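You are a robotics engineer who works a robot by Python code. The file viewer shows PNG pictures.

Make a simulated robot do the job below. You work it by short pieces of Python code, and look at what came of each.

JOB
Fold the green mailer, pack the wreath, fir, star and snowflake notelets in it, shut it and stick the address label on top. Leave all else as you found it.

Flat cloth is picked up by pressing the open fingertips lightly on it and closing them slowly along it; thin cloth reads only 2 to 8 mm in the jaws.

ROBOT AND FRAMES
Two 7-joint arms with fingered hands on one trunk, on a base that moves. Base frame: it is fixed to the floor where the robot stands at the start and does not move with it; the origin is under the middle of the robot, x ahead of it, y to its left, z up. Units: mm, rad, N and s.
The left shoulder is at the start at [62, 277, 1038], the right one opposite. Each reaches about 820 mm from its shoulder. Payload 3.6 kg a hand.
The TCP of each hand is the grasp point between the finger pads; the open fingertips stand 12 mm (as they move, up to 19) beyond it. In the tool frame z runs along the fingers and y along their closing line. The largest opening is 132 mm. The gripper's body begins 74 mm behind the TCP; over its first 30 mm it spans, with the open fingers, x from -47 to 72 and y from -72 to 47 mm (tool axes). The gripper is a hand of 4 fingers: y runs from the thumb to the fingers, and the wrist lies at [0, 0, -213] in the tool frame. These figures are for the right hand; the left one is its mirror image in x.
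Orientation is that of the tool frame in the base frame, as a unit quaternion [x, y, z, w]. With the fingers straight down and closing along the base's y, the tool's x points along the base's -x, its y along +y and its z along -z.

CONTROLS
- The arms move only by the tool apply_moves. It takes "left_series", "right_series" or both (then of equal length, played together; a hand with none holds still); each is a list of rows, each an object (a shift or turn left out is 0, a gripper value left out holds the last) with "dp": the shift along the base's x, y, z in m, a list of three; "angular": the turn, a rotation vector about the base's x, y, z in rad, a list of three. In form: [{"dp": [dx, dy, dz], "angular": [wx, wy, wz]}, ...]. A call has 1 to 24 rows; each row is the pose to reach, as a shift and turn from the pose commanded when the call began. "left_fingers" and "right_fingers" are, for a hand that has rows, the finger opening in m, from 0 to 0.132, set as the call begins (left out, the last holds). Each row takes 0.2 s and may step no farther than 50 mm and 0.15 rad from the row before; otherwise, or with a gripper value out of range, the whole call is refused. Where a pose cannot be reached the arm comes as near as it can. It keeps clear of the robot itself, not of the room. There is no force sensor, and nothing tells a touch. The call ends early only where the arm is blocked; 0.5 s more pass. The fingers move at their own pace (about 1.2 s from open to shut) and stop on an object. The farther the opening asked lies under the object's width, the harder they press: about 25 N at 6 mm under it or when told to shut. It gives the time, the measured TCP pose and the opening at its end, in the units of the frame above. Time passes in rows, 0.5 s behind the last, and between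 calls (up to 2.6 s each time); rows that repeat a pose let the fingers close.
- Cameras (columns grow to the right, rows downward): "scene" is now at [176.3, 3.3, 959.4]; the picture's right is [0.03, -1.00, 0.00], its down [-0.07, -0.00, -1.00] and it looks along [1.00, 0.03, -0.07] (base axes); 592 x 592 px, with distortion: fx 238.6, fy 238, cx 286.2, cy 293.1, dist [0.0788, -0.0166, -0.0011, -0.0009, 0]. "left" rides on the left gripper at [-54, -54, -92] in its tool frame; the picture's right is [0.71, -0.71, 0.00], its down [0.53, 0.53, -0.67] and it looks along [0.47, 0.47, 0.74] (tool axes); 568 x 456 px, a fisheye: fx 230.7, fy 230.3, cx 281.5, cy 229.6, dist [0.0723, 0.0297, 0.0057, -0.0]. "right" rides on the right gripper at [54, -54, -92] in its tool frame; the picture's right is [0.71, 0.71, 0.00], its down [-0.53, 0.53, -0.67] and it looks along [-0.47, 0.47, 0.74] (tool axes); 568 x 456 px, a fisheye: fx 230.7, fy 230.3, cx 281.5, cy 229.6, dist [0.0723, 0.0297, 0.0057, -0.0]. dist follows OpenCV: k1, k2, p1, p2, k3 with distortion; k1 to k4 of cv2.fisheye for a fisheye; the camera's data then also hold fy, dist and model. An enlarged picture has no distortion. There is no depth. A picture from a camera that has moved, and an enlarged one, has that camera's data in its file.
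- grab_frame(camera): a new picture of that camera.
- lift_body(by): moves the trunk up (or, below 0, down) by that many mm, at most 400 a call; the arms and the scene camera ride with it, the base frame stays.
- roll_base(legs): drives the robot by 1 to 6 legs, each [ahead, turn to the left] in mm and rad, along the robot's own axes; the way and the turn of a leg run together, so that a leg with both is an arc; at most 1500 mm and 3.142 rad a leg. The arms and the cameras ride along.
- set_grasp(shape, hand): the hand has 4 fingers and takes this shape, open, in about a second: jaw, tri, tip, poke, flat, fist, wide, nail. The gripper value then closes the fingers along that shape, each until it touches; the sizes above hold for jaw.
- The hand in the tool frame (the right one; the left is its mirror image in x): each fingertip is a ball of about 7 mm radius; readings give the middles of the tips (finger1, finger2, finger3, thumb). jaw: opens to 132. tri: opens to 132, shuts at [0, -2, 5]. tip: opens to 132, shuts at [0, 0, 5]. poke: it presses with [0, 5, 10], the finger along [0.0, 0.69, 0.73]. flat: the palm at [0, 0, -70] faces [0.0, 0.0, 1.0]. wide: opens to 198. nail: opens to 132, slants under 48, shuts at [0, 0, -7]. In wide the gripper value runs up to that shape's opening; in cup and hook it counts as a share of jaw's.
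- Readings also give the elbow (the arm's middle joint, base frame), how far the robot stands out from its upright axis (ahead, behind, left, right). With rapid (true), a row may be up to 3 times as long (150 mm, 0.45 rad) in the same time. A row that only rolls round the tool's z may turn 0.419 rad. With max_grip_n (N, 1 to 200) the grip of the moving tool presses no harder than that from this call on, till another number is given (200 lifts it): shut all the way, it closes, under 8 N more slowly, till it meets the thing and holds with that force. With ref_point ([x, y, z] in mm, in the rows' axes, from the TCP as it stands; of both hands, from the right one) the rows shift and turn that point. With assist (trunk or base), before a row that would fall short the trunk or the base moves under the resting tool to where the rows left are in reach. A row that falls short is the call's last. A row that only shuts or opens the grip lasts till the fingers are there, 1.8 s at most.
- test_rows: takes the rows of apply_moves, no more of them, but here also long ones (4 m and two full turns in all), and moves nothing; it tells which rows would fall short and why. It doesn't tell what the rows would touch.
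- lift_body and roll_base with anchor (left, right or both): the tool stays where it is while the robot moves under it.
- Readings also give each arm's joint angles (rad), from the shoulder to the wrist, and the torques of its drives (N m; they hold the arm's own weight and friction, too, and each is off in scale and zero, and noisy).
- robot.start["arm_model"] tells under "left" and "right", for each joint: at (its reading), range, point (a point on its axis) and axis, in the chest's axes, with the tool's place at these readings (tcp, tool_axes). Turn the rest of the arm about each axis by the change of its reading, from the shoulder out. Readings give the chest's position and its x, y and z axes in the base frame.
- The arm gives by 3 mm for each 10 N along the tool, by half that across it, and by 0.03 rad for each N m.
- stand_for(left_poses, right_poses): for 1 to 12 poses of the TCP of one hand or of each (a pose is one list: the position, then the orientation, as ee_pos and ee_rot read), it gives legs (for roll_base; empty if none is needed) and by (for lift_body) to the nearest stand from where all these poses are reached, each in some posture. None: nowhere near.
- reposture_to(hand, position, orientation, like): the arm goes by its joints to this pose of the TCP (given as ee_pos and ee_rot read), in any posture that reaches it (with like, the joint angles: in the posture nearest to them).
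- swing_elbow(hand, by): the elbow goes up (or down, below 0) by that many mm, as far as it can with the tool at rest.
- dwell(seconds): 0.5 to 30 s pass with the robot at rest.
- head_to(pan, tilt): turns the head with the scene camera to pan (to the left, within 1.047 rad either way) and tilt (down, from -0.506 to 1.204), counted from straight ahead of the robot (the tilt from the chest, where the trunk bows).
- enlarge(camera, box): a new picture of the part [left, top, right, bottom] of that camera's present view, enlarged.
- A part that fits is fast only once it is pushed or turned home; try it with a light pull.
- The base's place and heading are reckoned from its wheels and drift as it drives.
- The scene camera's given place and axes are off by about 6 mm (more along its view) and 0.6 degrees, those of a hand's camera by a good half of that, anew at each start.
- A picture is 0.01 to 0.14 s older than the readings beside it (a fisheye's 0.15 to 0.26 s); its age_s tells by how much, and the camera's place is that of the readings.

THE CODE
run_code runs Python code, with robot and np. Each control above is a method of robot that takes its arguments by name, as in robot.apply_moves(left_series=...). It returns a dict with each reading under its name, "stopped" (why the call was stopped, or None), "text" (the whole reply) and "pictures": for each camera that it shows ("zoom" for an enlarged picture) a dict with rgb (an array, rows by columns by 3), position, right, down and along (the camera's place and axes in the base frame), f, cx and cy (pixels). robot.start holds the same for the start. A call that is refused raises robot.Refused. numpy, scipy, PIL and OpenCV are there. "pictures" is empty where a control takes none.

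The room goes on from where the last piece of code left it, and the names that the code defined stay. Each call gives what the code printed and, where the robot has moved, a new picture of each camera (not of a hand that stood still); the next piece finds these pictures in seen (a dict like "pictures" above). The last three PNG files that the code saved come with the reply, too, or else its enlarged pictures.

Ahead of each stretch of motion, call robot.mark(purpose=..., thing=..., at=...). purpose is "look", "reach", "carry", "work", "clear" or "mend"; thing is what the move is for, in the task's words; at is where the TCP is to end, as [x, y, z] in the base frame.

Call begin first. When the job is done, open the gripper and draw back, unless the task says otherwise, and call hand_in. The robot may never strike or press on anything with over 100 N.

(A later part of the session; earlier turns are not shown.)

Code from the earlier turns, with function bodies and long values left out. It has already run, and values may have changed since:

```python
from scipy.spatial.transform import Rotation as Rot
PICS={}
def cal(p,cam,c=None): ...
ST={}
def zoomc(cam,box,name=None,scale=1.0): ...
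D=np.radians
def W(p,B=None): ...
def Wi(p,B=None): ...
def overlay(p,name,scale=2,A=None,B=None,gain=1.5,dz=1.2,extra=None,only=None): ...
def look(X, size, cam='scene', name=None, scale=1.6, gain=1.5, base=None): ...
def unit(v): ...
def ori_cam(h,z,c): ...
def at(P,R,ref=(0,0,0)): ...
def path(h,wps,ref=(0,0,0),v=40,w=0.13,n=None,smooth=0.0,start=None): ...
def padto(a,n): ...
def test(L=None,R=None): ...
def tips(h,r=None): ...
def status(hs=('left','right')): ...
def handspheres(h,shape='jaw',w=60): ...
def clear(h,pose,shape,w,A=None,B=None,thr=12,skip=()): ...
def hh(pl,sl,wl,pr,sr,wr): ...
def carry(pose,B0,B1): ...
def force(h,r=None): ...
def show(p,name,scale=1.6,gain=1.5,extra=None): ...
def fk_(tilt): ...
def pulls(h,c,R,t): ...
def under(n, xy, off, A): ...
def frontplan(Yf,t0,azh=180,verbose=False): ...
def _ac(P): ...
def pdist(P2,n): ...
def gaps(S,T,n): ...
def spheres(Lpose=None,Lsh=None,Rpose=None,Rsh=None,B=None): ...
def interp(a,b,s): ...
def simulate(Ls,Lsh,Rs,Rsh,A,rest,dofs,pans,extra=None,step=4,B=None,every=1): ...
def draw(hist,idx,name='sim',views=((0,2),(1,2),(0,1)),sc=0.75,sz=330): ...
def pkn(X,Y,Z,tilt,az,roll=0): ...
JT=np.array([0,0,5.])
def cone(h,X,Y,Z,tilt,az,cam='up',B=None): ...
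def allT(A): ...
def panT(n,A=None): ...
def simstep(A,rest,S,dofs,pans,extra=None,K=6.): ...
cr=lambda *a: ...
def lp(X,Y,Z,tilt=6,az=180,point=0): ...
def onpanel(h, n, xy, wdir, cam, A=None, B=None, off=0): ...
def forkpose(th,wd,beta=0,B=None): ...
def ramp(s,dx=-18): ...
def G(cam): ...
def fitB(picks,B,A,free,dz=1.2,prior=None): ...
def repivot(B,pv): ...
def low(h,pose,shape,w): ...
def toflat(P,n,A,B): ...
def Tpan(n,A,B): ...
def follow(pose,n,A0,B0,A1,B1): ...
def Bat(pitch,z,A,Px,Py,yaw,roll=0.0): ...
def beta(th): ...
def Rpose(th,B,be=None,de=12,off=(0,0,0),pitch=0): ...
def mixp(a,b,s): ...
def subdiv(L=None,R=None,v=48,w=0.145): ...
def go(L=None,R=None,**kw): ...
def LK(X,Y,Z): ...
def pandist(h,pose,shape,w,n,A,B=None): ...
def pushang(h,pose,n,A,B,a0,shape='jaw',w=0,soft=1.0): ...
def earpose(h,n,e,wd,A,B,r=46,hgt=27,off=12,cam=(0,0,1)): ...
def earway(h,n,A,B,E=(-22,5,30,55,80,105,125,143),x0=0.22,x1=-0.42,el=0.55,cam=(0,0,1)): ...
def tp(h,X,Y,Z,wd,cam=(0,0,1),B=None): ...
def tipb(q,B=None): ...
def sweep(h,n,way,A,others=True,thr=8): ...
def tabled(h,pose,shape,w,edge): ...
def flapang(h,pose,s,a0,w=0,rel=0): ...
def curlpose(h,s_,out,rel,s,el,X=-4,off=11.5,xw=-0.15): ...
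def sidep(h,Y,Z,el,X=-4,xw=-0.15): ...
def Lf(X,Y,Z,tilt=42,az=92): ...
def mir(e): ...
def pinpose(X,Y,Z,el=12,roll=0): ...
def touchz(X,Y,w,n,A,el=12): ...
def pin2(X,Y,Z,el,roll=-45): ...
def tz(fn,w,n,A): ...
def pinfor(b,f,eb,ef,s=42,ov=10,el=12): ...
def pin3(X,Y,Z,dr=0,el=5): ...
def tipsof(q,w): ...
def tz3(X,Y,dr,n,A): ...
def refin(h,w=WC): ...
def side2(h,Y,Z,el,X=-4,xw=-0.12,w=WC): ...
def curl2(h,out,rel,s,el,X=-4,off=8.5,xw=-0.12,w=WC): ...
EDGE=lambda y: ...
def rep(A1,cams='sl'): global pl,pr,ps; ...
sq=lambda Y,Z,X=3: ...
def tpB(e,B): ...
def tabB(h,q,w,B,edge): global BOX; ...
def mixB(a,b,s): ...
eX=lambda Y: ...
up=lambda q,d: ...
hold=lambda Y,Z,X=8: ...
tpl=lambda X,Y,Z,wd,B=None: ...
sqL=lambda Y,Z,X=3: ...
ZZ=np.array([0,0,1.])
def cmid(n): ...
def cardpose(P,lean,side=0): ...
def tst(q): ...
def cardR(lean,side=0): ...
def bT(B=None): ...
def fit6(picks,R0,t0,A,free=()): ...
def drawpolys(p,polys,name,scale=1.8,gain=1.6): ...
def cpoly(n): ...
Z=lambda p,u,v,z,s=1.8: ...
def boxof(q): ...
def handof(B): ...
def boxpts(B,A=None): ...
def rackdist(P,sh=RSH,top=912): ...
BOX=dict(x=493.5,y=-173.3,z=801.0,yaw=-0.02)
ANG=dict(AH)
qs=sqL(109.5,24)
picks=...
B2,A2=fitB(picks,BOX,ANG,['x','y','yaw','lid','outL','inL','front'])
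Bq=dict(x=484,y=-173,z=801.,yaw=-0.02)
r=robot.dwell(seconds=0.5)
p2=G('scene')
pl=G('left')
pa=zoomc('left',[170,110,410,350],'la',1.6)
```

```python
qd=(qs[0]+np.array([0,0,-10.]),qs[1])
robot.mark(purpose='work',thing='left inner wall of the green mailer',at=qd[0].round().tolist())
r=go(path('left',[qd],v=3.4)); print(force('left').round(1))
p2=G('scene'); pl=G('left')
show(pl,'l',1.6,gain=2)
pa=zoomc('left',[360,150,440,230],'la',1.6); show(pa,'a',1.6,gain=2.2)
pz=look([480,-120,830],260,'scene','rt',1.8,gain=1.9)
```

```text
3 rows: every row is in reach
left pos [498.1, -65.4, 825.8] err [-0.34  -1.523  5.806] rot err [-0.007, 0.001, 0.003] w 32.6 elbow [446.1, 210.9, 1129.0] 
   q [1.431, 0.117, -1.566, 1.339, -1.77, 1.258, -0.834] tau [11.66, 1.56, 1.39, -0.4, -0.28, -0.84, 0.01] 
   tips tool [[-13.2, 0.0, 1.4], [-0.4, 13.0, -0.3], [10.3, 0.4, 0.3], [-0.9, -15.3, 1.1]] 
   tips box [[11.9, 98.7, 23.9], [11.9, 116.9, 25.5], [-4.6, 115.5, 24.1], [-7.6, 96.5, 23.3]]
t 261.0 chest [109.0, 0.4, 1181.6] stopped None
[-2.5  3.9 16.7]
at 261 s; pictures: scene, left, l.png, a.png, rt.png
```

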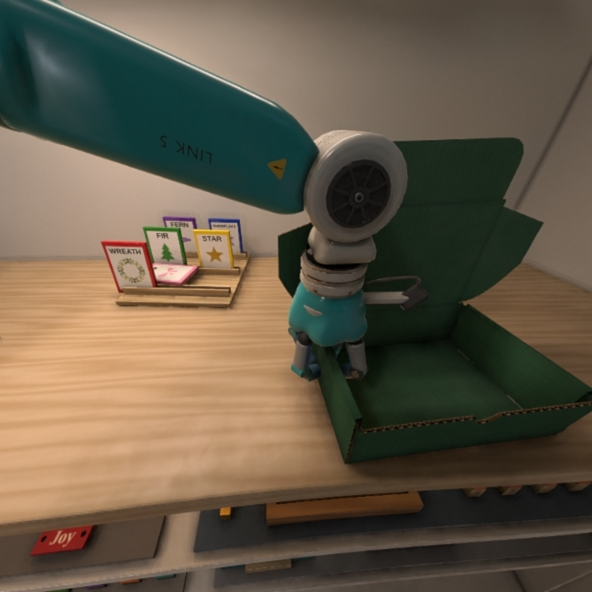

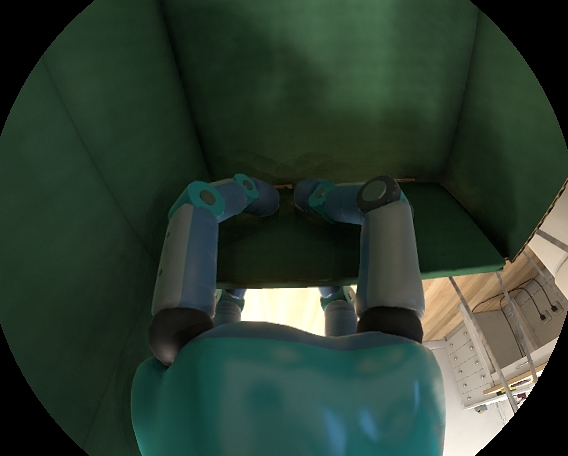

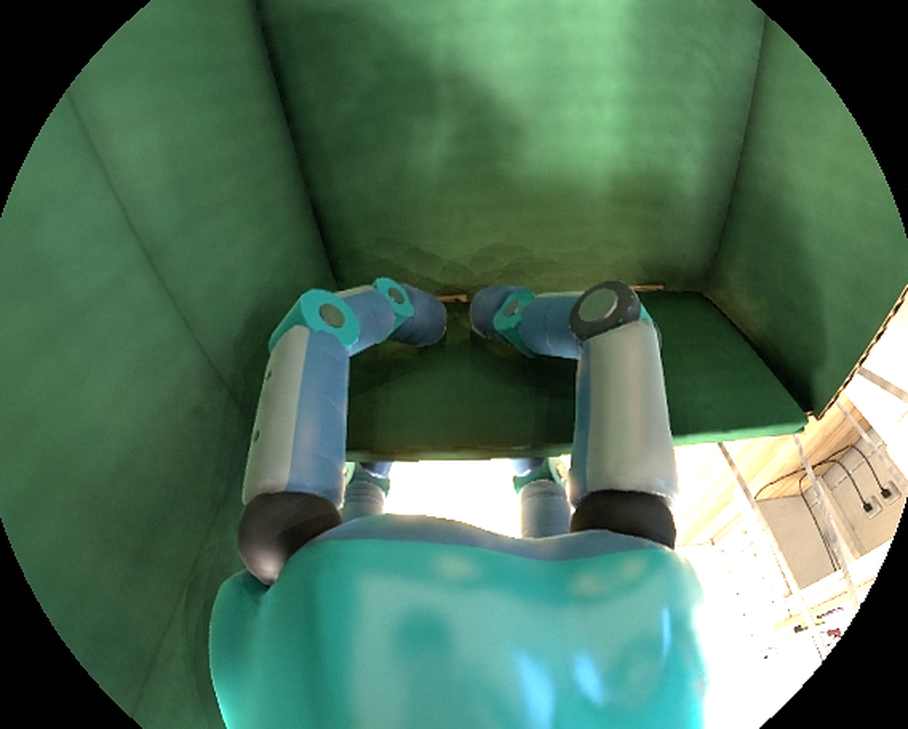

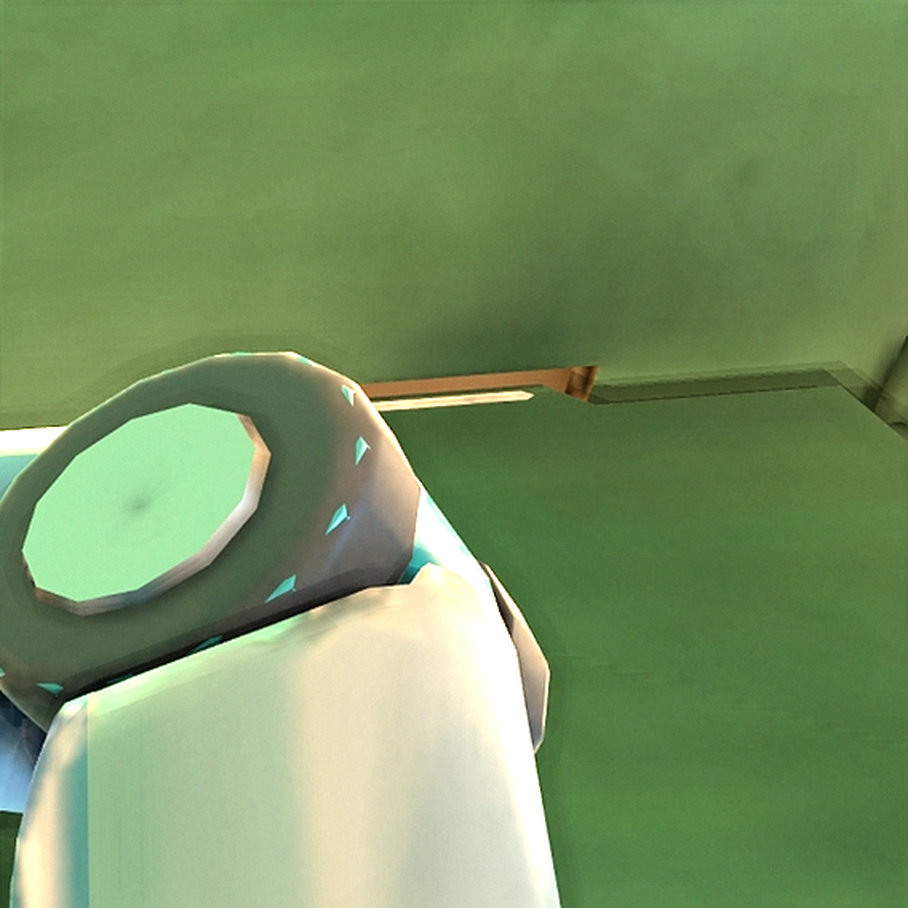

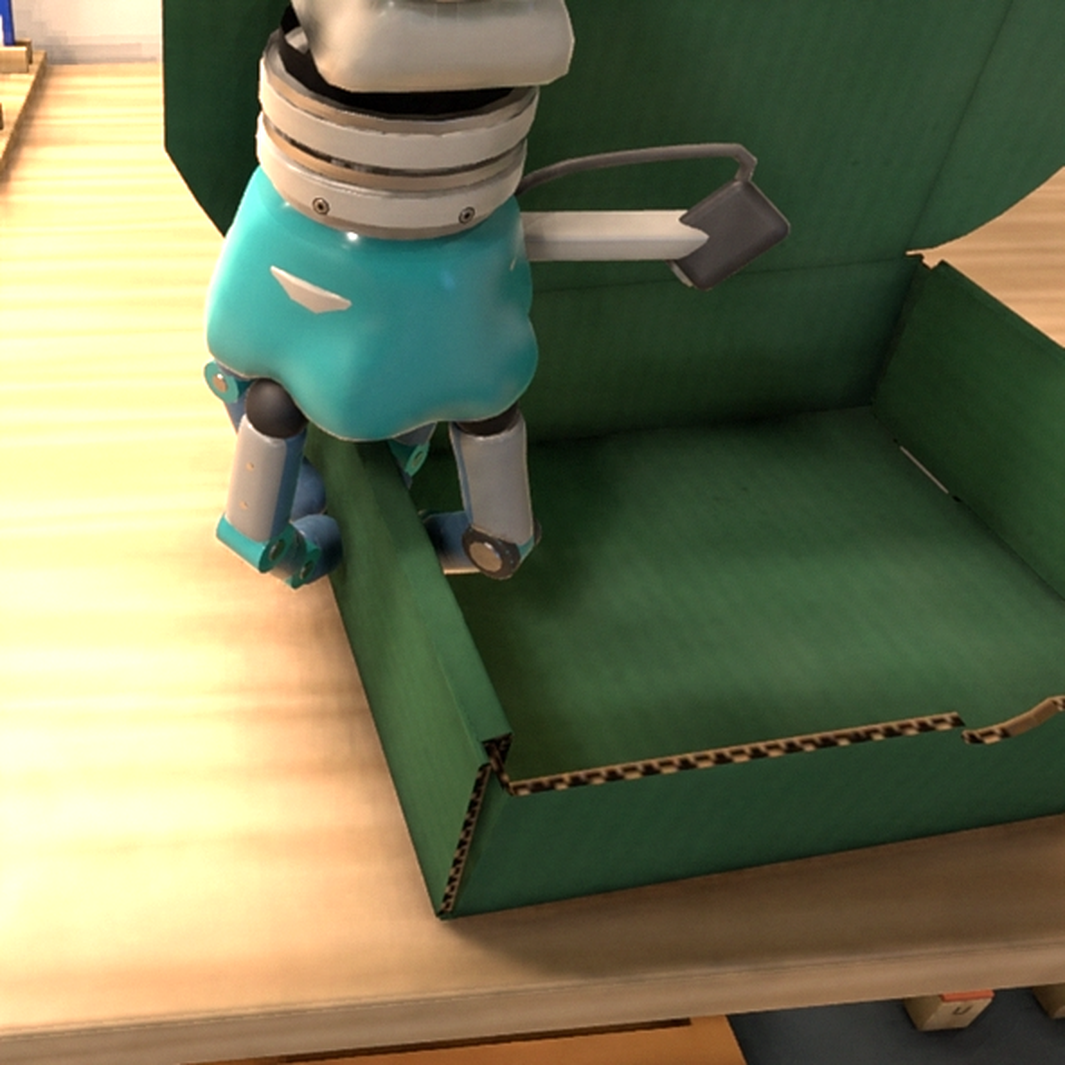

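```python
pz=zoomc('scene',[330,395,390,455],'sp1',1.5); show(pz,'a',1.5,gain=2.2)
pz2=zoomc('scene',[435,280,495,340],'sp2',1.5); show(pz2,'b',1.5,gain=2.2)
pz3=zoomc('left',[470,230,540,300],'sp3',1.5); show(pz3,'c',1.5,gain=1.6)
```

```text
at 261 s; pictures: a.png, b.png, c.png
```

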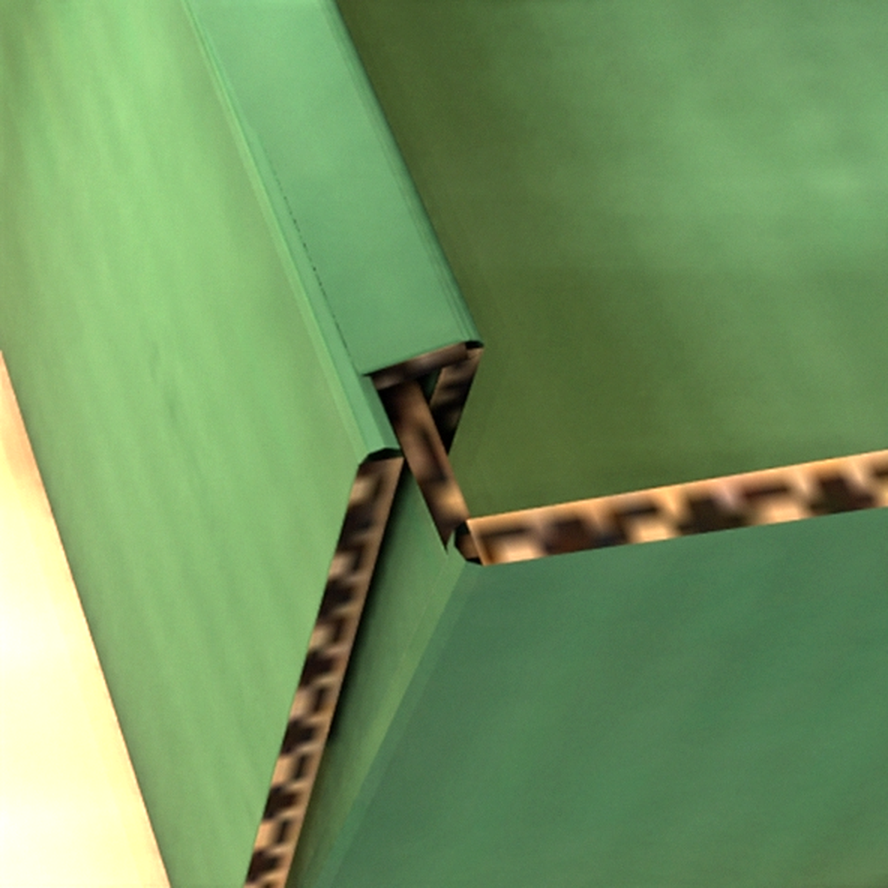

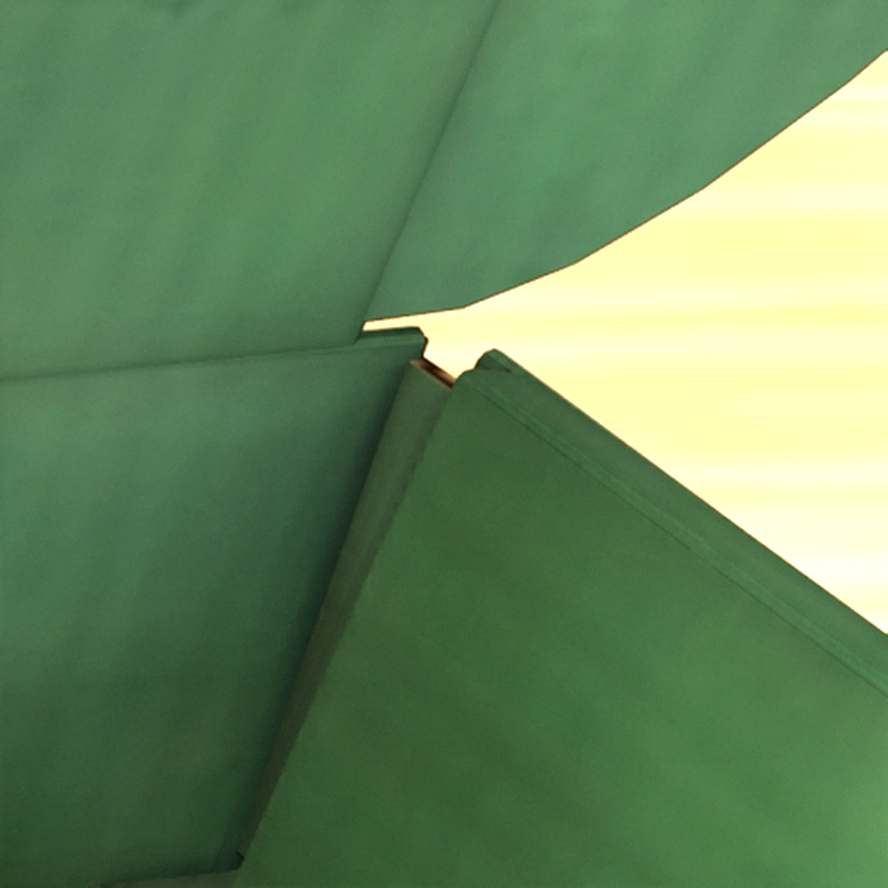

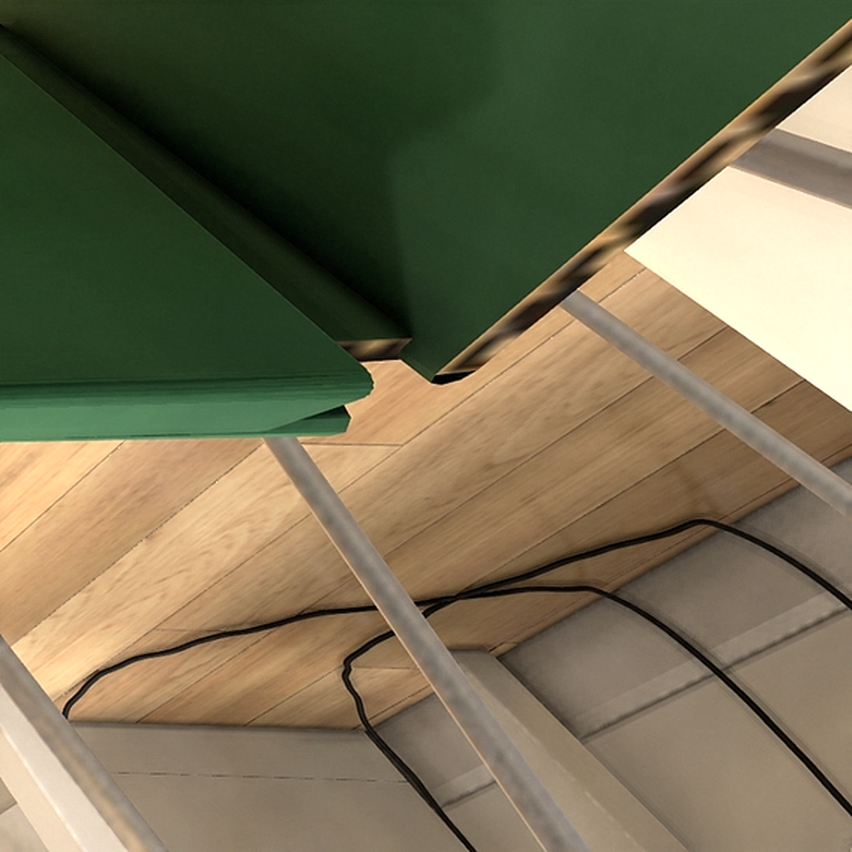

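```python
prt=cal(PICS['rt'],'scene')
picks=[(prt,441,918,1.8,'base',(-73,114),-1),(prt,872,408,1.8,'base',(70.5,-106),1.3),(prt,915,254,1.8,'back',(137.4,-110.5),0),(prt,985,735,1.8,'front',(-125,0),0),
(pz,470,540,1.5,'front',(-135.7,110.5),0),(pz,380,456,1.5,'outL',(-72,179),0),(pz2,420,335,1.5,'back',(137.4,-110.5),0),(pz2,495,353,1.5,'outR',(72.5,-179),0),(pz3,440,378,1.5,'front',(-135.7,110.5),0),
(prt,165,148,1.8,'dL',(198,158),0),(cal(PICS['la'],'left'),598,366,1.6,'base',(-52,104.5),1.3)]
B2,A2=fitB(picks,dict(x=487,y=-175,z=801.,yaw=0.12),ANG,['x','y','yaw','lid','outL','front'])
print(Wi(tips('left'),B2))
overlay(dict(pz,rgb=pz['rgb'].astype(float)),'a',1.5,A=A2,B=B2,only=['base','front','outL','spL','inL'],dz=0,gain=2.2)
overlay(dict(prt,rgb=prt['rgb'].astype(float)),'b',1.8,A=A2,B=B2,only=['base','front','outL','spL','inL','inR','back','dL','dR'],dz=0,gain=1.8)
```

```text
{'x': 482.4, 'y': -177.8, 'yaw': 0.1033, 'lid': 2.9, 'outL': 89.6, 'front': 85.6} res mm [1.7 2.8 2.5 1.1 0.9 1.3 0.6 0.1 1.8 0.2 1.6]
[[ 35.386  99.817  23.923]
 [ 37.628 117.933  25.503]
 [ 21.158 118.556  24.105]
 [ 15.764 100.041  23.281]]
at 261 s; pictures: a.png, b.png
```

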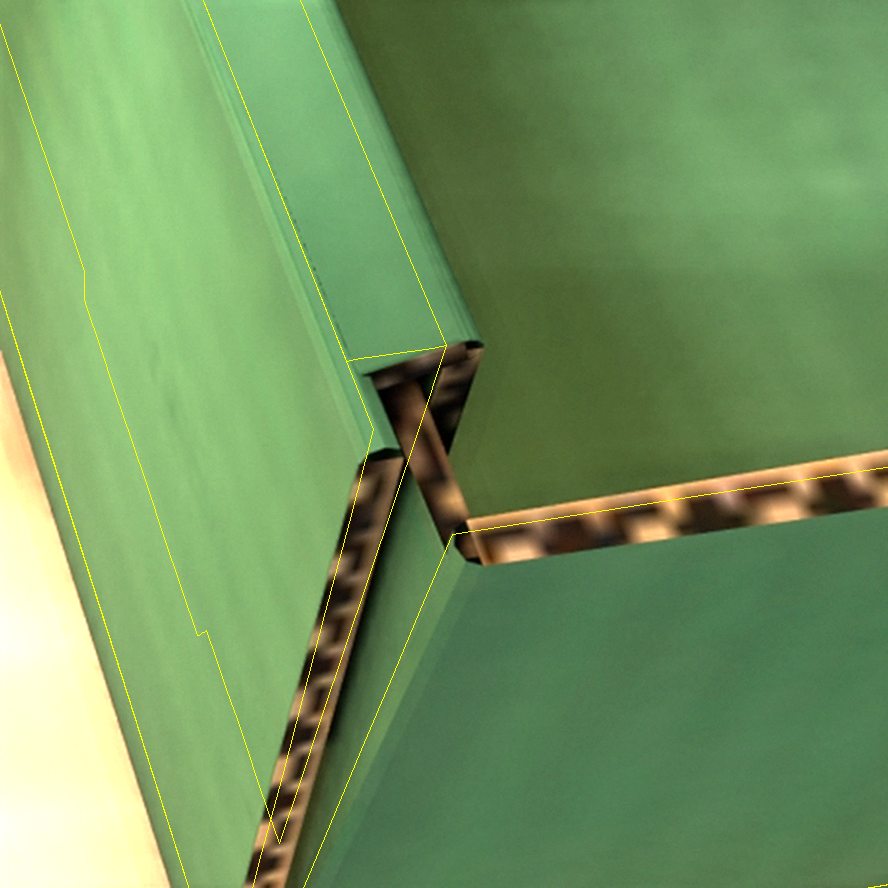

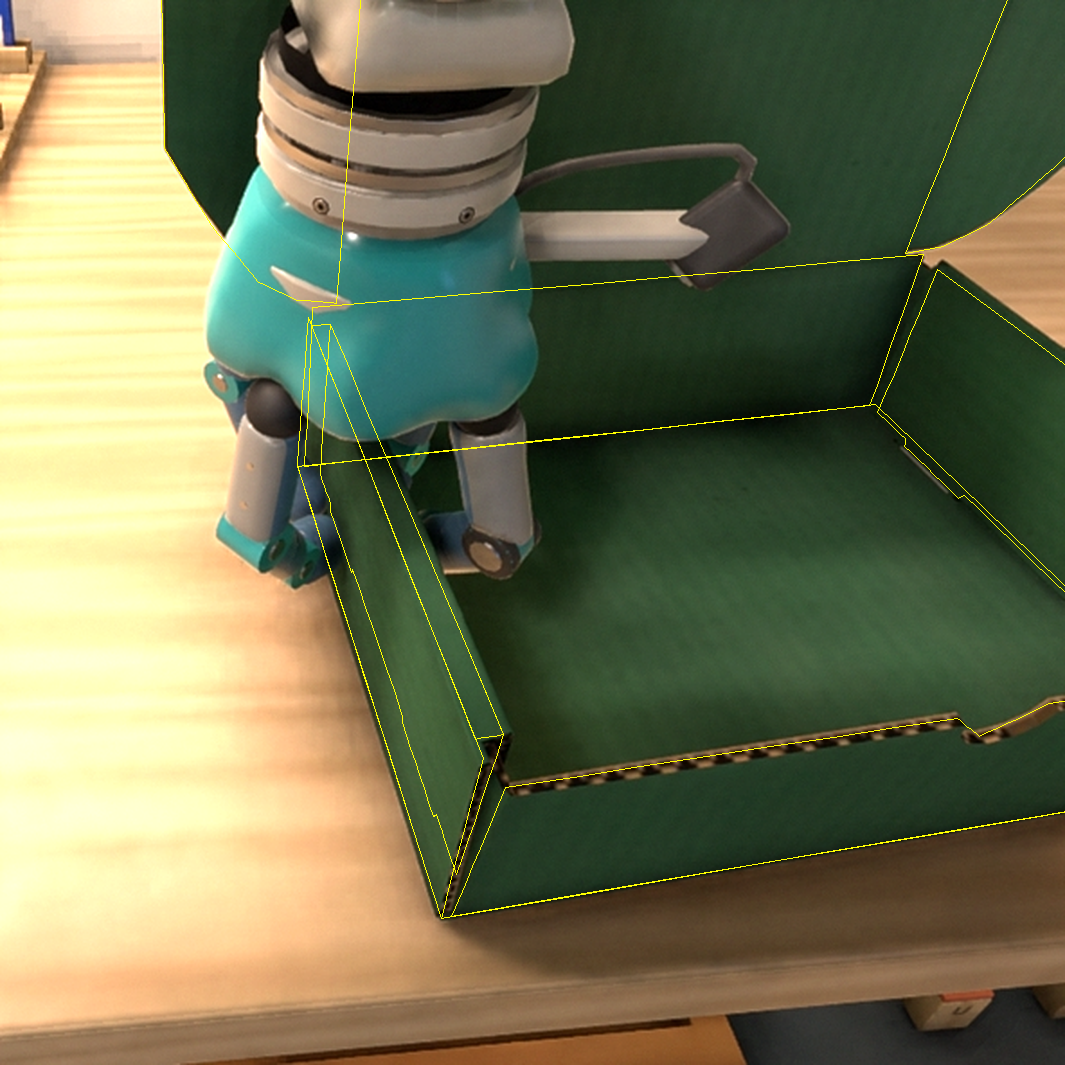

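```python
Bn=dict(x=492,y=-175,z=801.,yaw=0.0)
r=ST['r']; qLm=(np.array(r['left_ee_pos']),Rot.from_quat(r['left_ee_rot']).as_matrix())
qLn=carry((qs[0]+np.array([-0.3,-1.5,-5.]),qs[1]),B2,Bn); print(tipb(qLn,Bn))
def lowtip(R,w=4):
    S=handspheres('right','jaw',w); T=np.array([[9,0,4],[0,9,4],[-9,0,4],[0,-9,4.]])@R.T; return T
for az in (20,40,60):
  for tilt in (28,35,42):
    for roll in (0,45,-45):
        wd=np.array([-np.sin(D(tilt))*np.cos(D(az)),-np.sin(D(tilt))*np.sin(D(az)),np.cos(D(tilt))])
        up=unit(ZZ-wd*wd[2]); side=np.cross(wd,up)
        out=[]
        for base in (90,180,-90):
            c=np.cos(D(roll+base))*up+np.sin(D(roll+base))*side
            R=ori_cam('right',-wd,c); T=lowtip(R); k=T[:,2].argmin()
            q=(W([-52,109,66.5+7],Bn)-T[k],R)
            out.append((roll+base,hh(qLn,'jaw',12,q,'jaw',4)[0],round(pandist('right',q,'jaw',4,'front',A2,Bn)[0],1)))
        print(az,tilt,out)
print(ST['cmd_right'][1]@unit([1,-1,0]))
```

```text
[ 27.469 110.202  19.   ]
20 28 [(90, 9.9, np.float64(13.5)), (180, 9.9, np.float64(13.5)), (-90, 7.0, np.float64(11.1))]
20 28 [(135, 3.0, np.float64(9.4)), (225, 3.0, np.float64(9.4)), (-45, 3.0, np.float64(9.4))]
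20 28 [(45, 3.0, np.float64(9.4)), (135, 3.0, np.float64(9.4)), (-135, 3.0, np.float64(9.4))]
20 35 [(90, 15.6, np.float64(12.3)), (180, 15.6, np.float64(12.3)), (-90, 11.1, np.float64(9.1))]
20 35 [(135, 9.1, np.float64(7.2)), (225, 9.1, np.float64(7.2)), (-45, 9.1, np.float64(7.2))]
20 35 [(45, 9.1, np.float64(7.2)), (135, 9.1, np.float64(7.2)), (-135, 9.1, np.float64(7.2))]
20 42 [(90, 20.2, np.float64(9.8)), (180, 20.2, np.float64(9.8)), (-90, 14.7, np.float64(7.2))]
20 42 [(135, 15.6, np.float64(4.3)), (225, 15.6, np.float64(4.3)), (-45, 15.6, np.float64(4.3))]
20 42 [(45, 15.6, np.float64(4.3)), (135, 15.6, np.float64(4.3)), (-135, 15.6, np.float64(4.3))]
40 28 [(90, 4.3, np.float64(8.9)), (180, 4.3, np.float64(8.9)), (-90, 4.3, np.float64(8.9))]
40 28 [(135, 8.5, np.float64(11.1)), (225, 8.5, np.float64(11.1)), (-45, -12.4, np.float64(11.1))]
40 28 [(45, 8.5, np.float64(11.1)), (135, 8.5, np.float64(11.1)), (-135, 8.5, np.float64(11.1))]
40 35 [(90, 9.3, np.float64(7.6)), (180, 9.3, np.float64(7.6)), (-90, 9.3, np.float64(7.6))]
40 35 [(135, 12.8, np.float64(8.5)), (225, 12.8, np.float64(8.5)), (-45, 2.0, np.float64(8.5))]
40 35 [(45, 12.8, np.float64(8.5)), (135, 12.8, np.float64(8.5)), (-135, 12.8, np.float64(8.5))]
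40 42 [(90, 14.7, np.float64(6.1)), (180, 14.7, np.float64(6.1)), (-90, 14.7, np.float64(6.1))]
40 42 [(135, 17.7, np.float64(5.4)), (225, 17.7, np.float64(5.4)), (-45, 16.9, np.float64(5.4))]
40 42 [(45, 17.7, np.float64(5.4)), (135, 17.7, np.float64(5.4)), (-135, 17.7, np.float64(5.4))]
60 28 [(90, 2.2, np.float64(6.6)), (180, 2.2, np.float64(6.6)), (-90, 2.2, np.float64(6.6))]
60 28 [(135, 0.1, np.float64(14.1)), (225, 0.1, np.float64(14.1)), (-45, -33.9, np.float64(14.1))]
60 28 [(45, 0.1, np.float64(14.1)), (135, 0.1, np.float64(14.1)), (-135, 0.1, np.float64(14.1))]
60 35 [(90, 5.4, np.float64(5.7)), (180, 5.4, np.float64(5.7)), (-90, 5.4, np.float64(5.7))]
60 35 [(135, 3.4, np.float64(11.7)), (225, 3.4, np.float64(11.7)), (-45, -18.7, np.float64(11.7))]
60 35 [(45, 3.4, np.float64(11.7)), (135, 3.4, np.float64(11.7)), (-135, 3.4, np.float64(11.7))]
60 42 [(90, 9.1, np.float64(4.6)), (180, 9.1, np.float64(4.6)), (-90, 9.1, np.float64(4.6))]
60 42 [(135, 6.9, np.float64(7.8)), (225, 6.9, np.float64(7.8)), (-45, -3.3, np.float64(7.8))]
60 42 [(45, 6.9, np.float64(7.8)), (135, 6.9, np.float64(7.8)), (-135, 6.9, np.float64(7.8))]
[-0.025  0.883  0.469]
at 261 s; pictures: none, as the robot has not moved
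```

```python
def pressR(X,Y,Z,B,az=38,tilt=38,roll=45):
    wd=np.array([-np.sin(D(tilt))*np.cos(D(az)),-np.sin(D(tilt))*np.sin(D(az)),np.cos(D(tilt))]); up=unit(ZZ-wd*wd[2]); side=np.cross(wd,up)
    R=ori_cam('right',-wd,np.cos(D(roll))*up+np.sin(D(roll))*side); T=lowtip(R); k=T[:,2].argmin(); return (W([X,Y,Z+7],B)-T[k],R)
qLn=carry((qs[0]+np.array([-0.3,-1.5,-5.5]),qs[1]),B2,Bn)
qp=pressR(-52,108.5,66.5+12,Bn); qv=pressR(-66,40,125,Bn)
PR=path('right',[qv,qp+(22,)],v=42,smooth=0.8)
PL=path('left',[(qs[0]+np.array([0,0,-5.5]),qs[1],4),qLn+(4,)],w=0.03); PL=padto(PL,len(PR))
for a,b in zip(PL,PR): print(tipb(b,Bn).round(),hh(a,'jaw',12,b,'jaw',30),clear('right',b,'jaw',30,A2,Bn,thr=10))
test(PL,PR)
```

```text
[ -27. -184.  143.] (174.4, 'cam', 'f1') {}
[ -33. -145.  142.] (137.1, 'cam', 'f1') {}
[ -38. -107.  141.] (101.3, 'cam', 'f1') {}
[-44. -68. 140.] (68.1, 'cam', 'f1') {}
[-49. -29. 139.] (41.8, 'cam', 'f1') {}
[-54.   8. 137.] (32.3, 'cam', 'f1') {}
[-57.  40. 133.] (31.6, 'cam', 'f2') {}
[-56.  62. 124.] (26.6, 'body', 'f1') {}
[-53.  80. 113.] (16.2, 'body', 'f1') {}
[-49.  96. 102.] (10.5, 'body', 'f1') {}
[-46. 113.  90.] (8.4, 'body', 'f1') {'front:f3': 9.3, 'efL:f3': 8.6, 'outL:f3': 6.8, 'spL:f3': 3.2, 'inL:f3': 3.2}
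11 rows: right hand would fall short: row 5, 6, 7, 8, 9, 10 (row 5: joint 4 at its end (1 is at the shoulder); short by 17.0 mm and 0.035 rad; another posture of the arm reaches the last pose; with assist the robot looks for a place from which the rows are in reach)
left fingertips at the last pose, as now bent (base frame): [[528.0, -75.0, 825.0], [530.0, -57.0, 826.0], [513.0, -57.0, 825.0], [507.0, -75.0, 824.0]]
right fingertips at the last pose, as now bent (base frame): [[476.0, -39.0, 921.0], [475.0, -101.0, 891.0], [415.0, -86.0, 861.0], [416.0, -25.0, 891.0]]
at 261 s; pictures: scene
```

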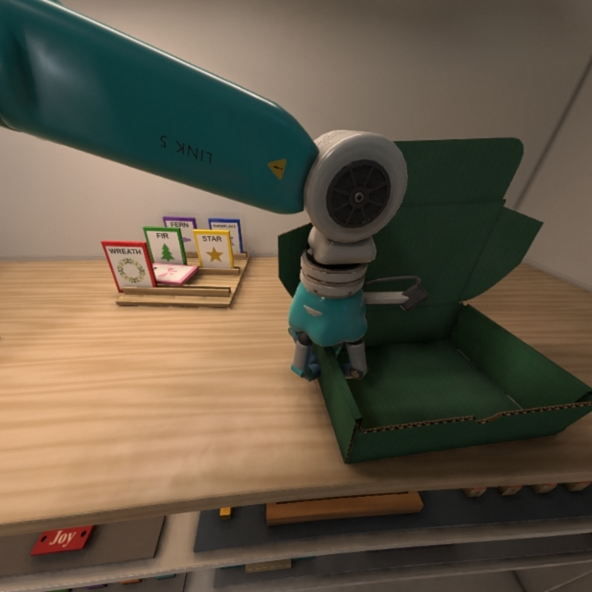

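```python
q0=ST['cmd_right'][:2]
qp=pressR(-54,108.5,66.5+10,Bn,az=42,tilt=38)
v1=at(W([-35,-90,118],Bn),mixp(q0,qp,0.05)[1],JT); v2=at(W([-50,10,105],Bn),mixp(q0,qp,0.5)[1],JT); v3=at(W([-54,75,96],Bn),qp[1],JT)
PR=path('right',[v1+(36,),v2,v3,qp+(18,)],v=42,smooth=0.7)
PL=path('left',[(qs[0]+np.array([0,0,-5.5]),qs[1],4),qLn+(4,)],w=0.03); PL=padto(PL,len(PR))
for i,(a,b) in enumerate(zip(PL,PR)):
    w=max(4,84-12*i); print(tipb(b,Bn).round(),round(np.linalg.norm(b[0]-213*b[1][:,2]-[151,-276,1210])),hh(a,'jaw',12,b,'jaw',w),clear('right',b,'jaw',w,A2,Bn,thr=10))
test(PL,PR)
```

```text
[ -25. -188.  138.] 357 (162.1, 'cam', 'f1') {}
[ -29. -152.  131.] 337 (129.2, 'cam', 'f1') {}
[ -32. -117.  124.] 320 (96.9, 'cam', 'f1') {}
[-37. -80. 117.] 303 (64.9, 'cam', 'f1') {}
[-43. -40. 111.] 279 (35.6, 'cam', 'f1') {}
[-48.   1. 106.] 261 (20.1, 'cam', 'f1') {}
[-52.  41. 101.] 250 (28.5, 'cam', 'f2') {}
[-52.  74.  96.] 251 (24.4, 'body', 'f1') {}
[-51.  96.  92.] 262 (19.0, 'body', 'f1') {}
[-48. 114.  88.] 274 (16.4, 'body', 'f1') {'outL:f3': 8.8, 'spL:f3': 8.2, 'inL:f3': 8.2}
10 rows: every row is in reach
at 261 s; pictures: scene
```

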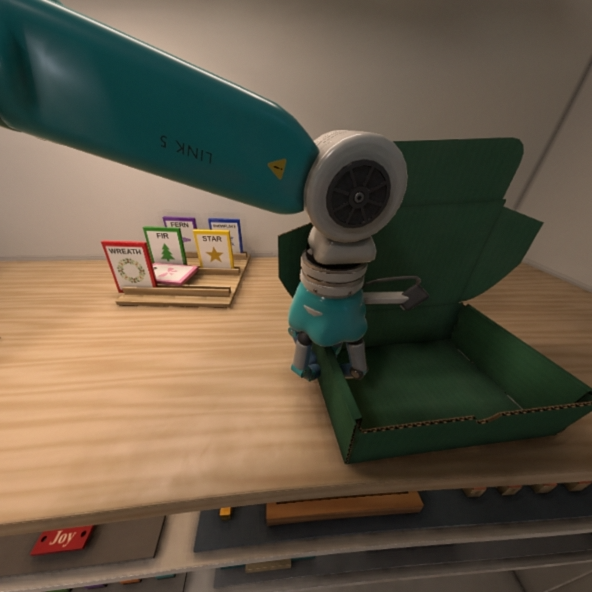

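```python
robot.mark(purpose='reach',thing='top of the left side wall of the green mailer',at=qp[0].round().tolist())
r=go(PL,PR,rf=0,max_grip_n=200); BOX=dict(Bn); ANG=dict(A2,outL=90)
print(Wi(tips('right')).round(1),force('left').round(1),force('right').round(1))
p2=G('scene'); pl=G('left'); pr=G('right')
overlay(dict(pl,rgb=pl['rgb'].astype(float)),'l',1.6,gain=2,only=['base','front','inL','spL'],dz=0)
overlay(dict(pr,rgb=pr['rgb'].astype(float)),'r',1.6,gain=2,only=['base','front','outL','spL'],dz=0)
```

```text
10 rows: every row is in reach
left pos [519.4, -64.1, 825.1] err [0.178 0.668 0.606] rot err [0.0, 0.001, 0.006] w 32.9 elbow [446.5, 205.4, 1130.9] 
   q [1.438, 0.105, -1.56, 1.255, -1.74, 1.253, -1.011] tau [14.74, 2.89, 3.3, -0.16, -0.05, -0.18, -0.01] 
   tips tool [[-13.2, 0.0, 1.4], [-0.4, 13.0, -0.3], [10.3, 0.4, 0.3], [-0.5, -17.5, 0.9]] 
   tips box [[32.1, 99.5, 23.2], [34.0, 117.6, 24.9], [17.5, 117.9, 23.5], [10.6, 98.2, 22.6]]
right pos [441.5, -63.1, 894.2] err [0.06  0.302 1.007] rot err [-0.002, 0.001, -0.0] w 17.8 elbow [324.6, -426.8, 982.0] 
   q [0.63, 0.642, -1.052, 2.409, 0.422, -1.466, 2.375] tau [9.88, 3.37, 5.63, 1.14, -0.35, 0.48, -0.1] 
   tips tool [[20.0, 0.6, 4.2], [0.3, 16.9, 6.0], [-17.6, 0.6, 4.8], [0.2, -14.1, 5.5]] 
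   tips box [[-40.4, 121.3, 102.2], [-39.8, 99.5, 88.7], [-61.8, 101.2, 78.6], [-61.3, 121.8, 89.0]]
t 263.5 chest [110.6, -0.3, 1181.5] stopped None
[[-36.5 123.7 102.2]
 [-36.3 102.   88.7]
 [-58.2 104.1  78.6]
 [-57.3 124.7  89. ]] [-1.   0.7  6.3] [-5.  -4.2  3. ]
at 264 s; pictures: scene, right, left, l.png, r.png
```

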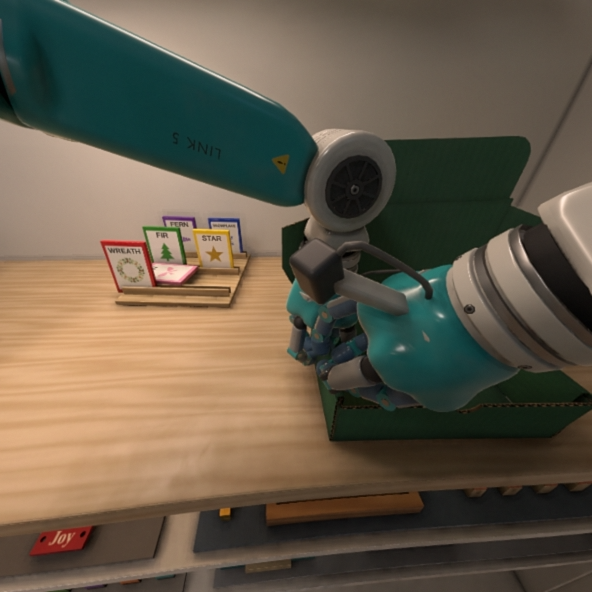

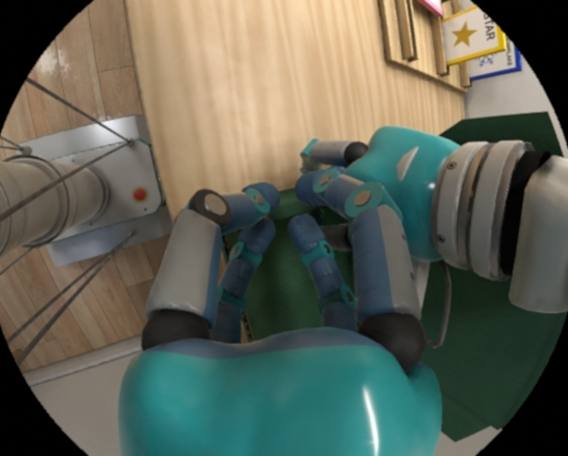

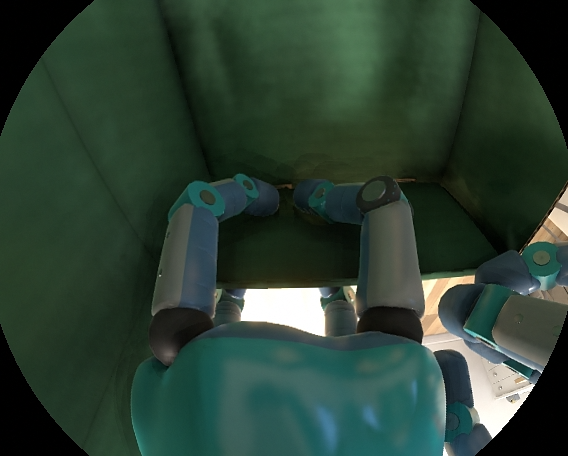

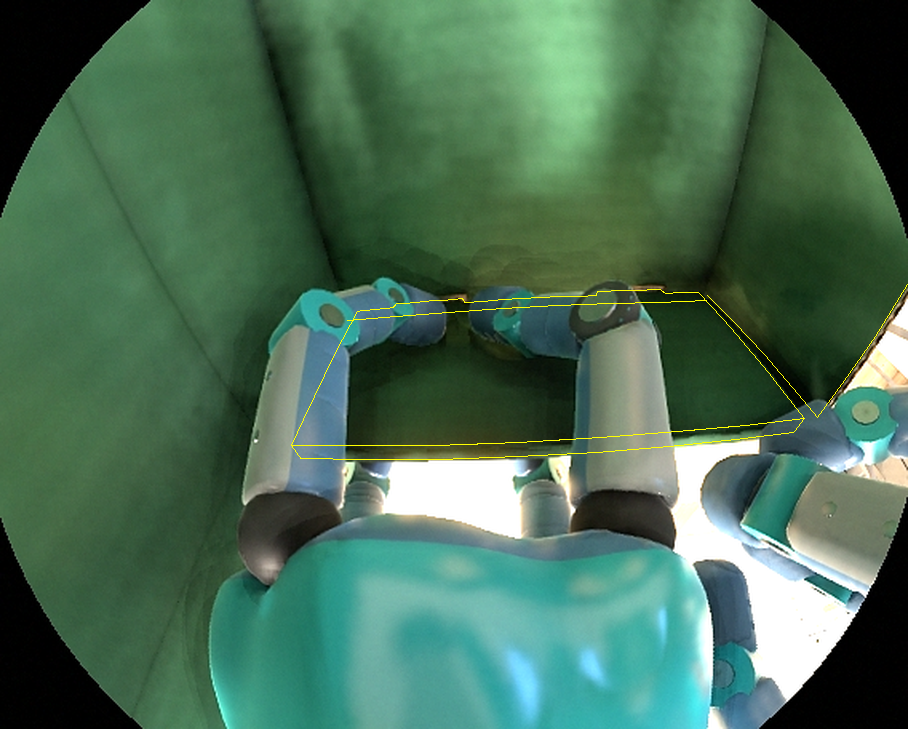

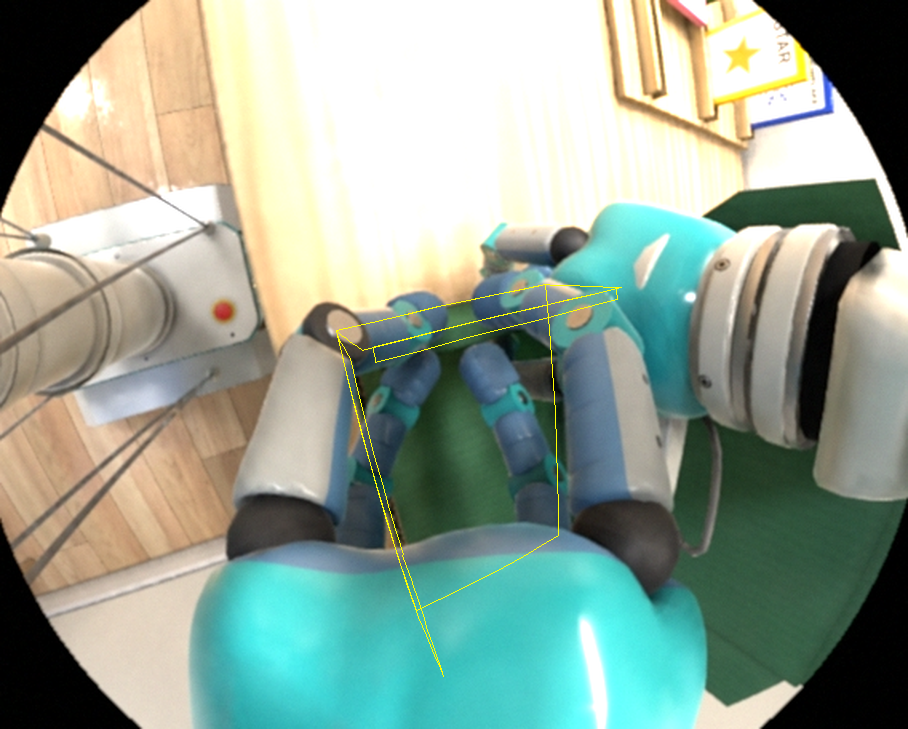

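```python
qc=(qp[0]+np.array([0,0.5,-9.]),qp[1]); qe=(qp[0]+np.array([0,0.5,-20.]),qp[1])
robot.mark(purpose='work',thing='top of the left side wall of the green mailer',at=qe[0].round().tolist())
r=go(R=path('right',[qc+(5,),qe+(3.7,)]))
print(force('left').round(1),force('right').round(1))
pl=G('left')
pa=zoomc('left',[360,150,440,230],'la2',1.6); show(pa,'a',1.6,gain=2.2)
pb=zoomc('left',[440,210,560,330],'lb2',1.6); show(pb,'b',1.6,gain=2)
G('scene'); pz=zoomc('scene',[305,365,365,425],'sp1b',1.5); show(pz,'c',1.5,gain=2.2)
```

```text
5 rows: every row is in reach
right pos [440.2, -63.6, 881.8] err [-1.24  -0.698  8.607] rot err [0.007, -0.009, -0.001] w 0.0 elbow [319.9, -432.0, 974.9] 
   q [0.597, 0.646, -1.07, 2.391, 0.379, -1.424, 2.36] tau [4.66, 5.16, 0.71, -2.9, 1.06, -0.9, -0.05] 
   tips tool [[5.9, 0.3, 4.8], [0.0, 5.2, 5.8], [-5.1, 0.2, 5.1], [0.0, -3.9, 5.2]] 
   tips box [[-45.9, 116.3, 80.7], [-45.6, 110.0, 76.3], [-52.3, 110.7, 73.6], [-52.0, 116.5, 76.7]]
t 265.4 chest [108.7, -0.2, 1182.2] stopped None
[2.  2.1 4.8] [-5.6 -5.  19.4]
at 265 s; pictures: scene, right, a.png, b.png, c.png
```

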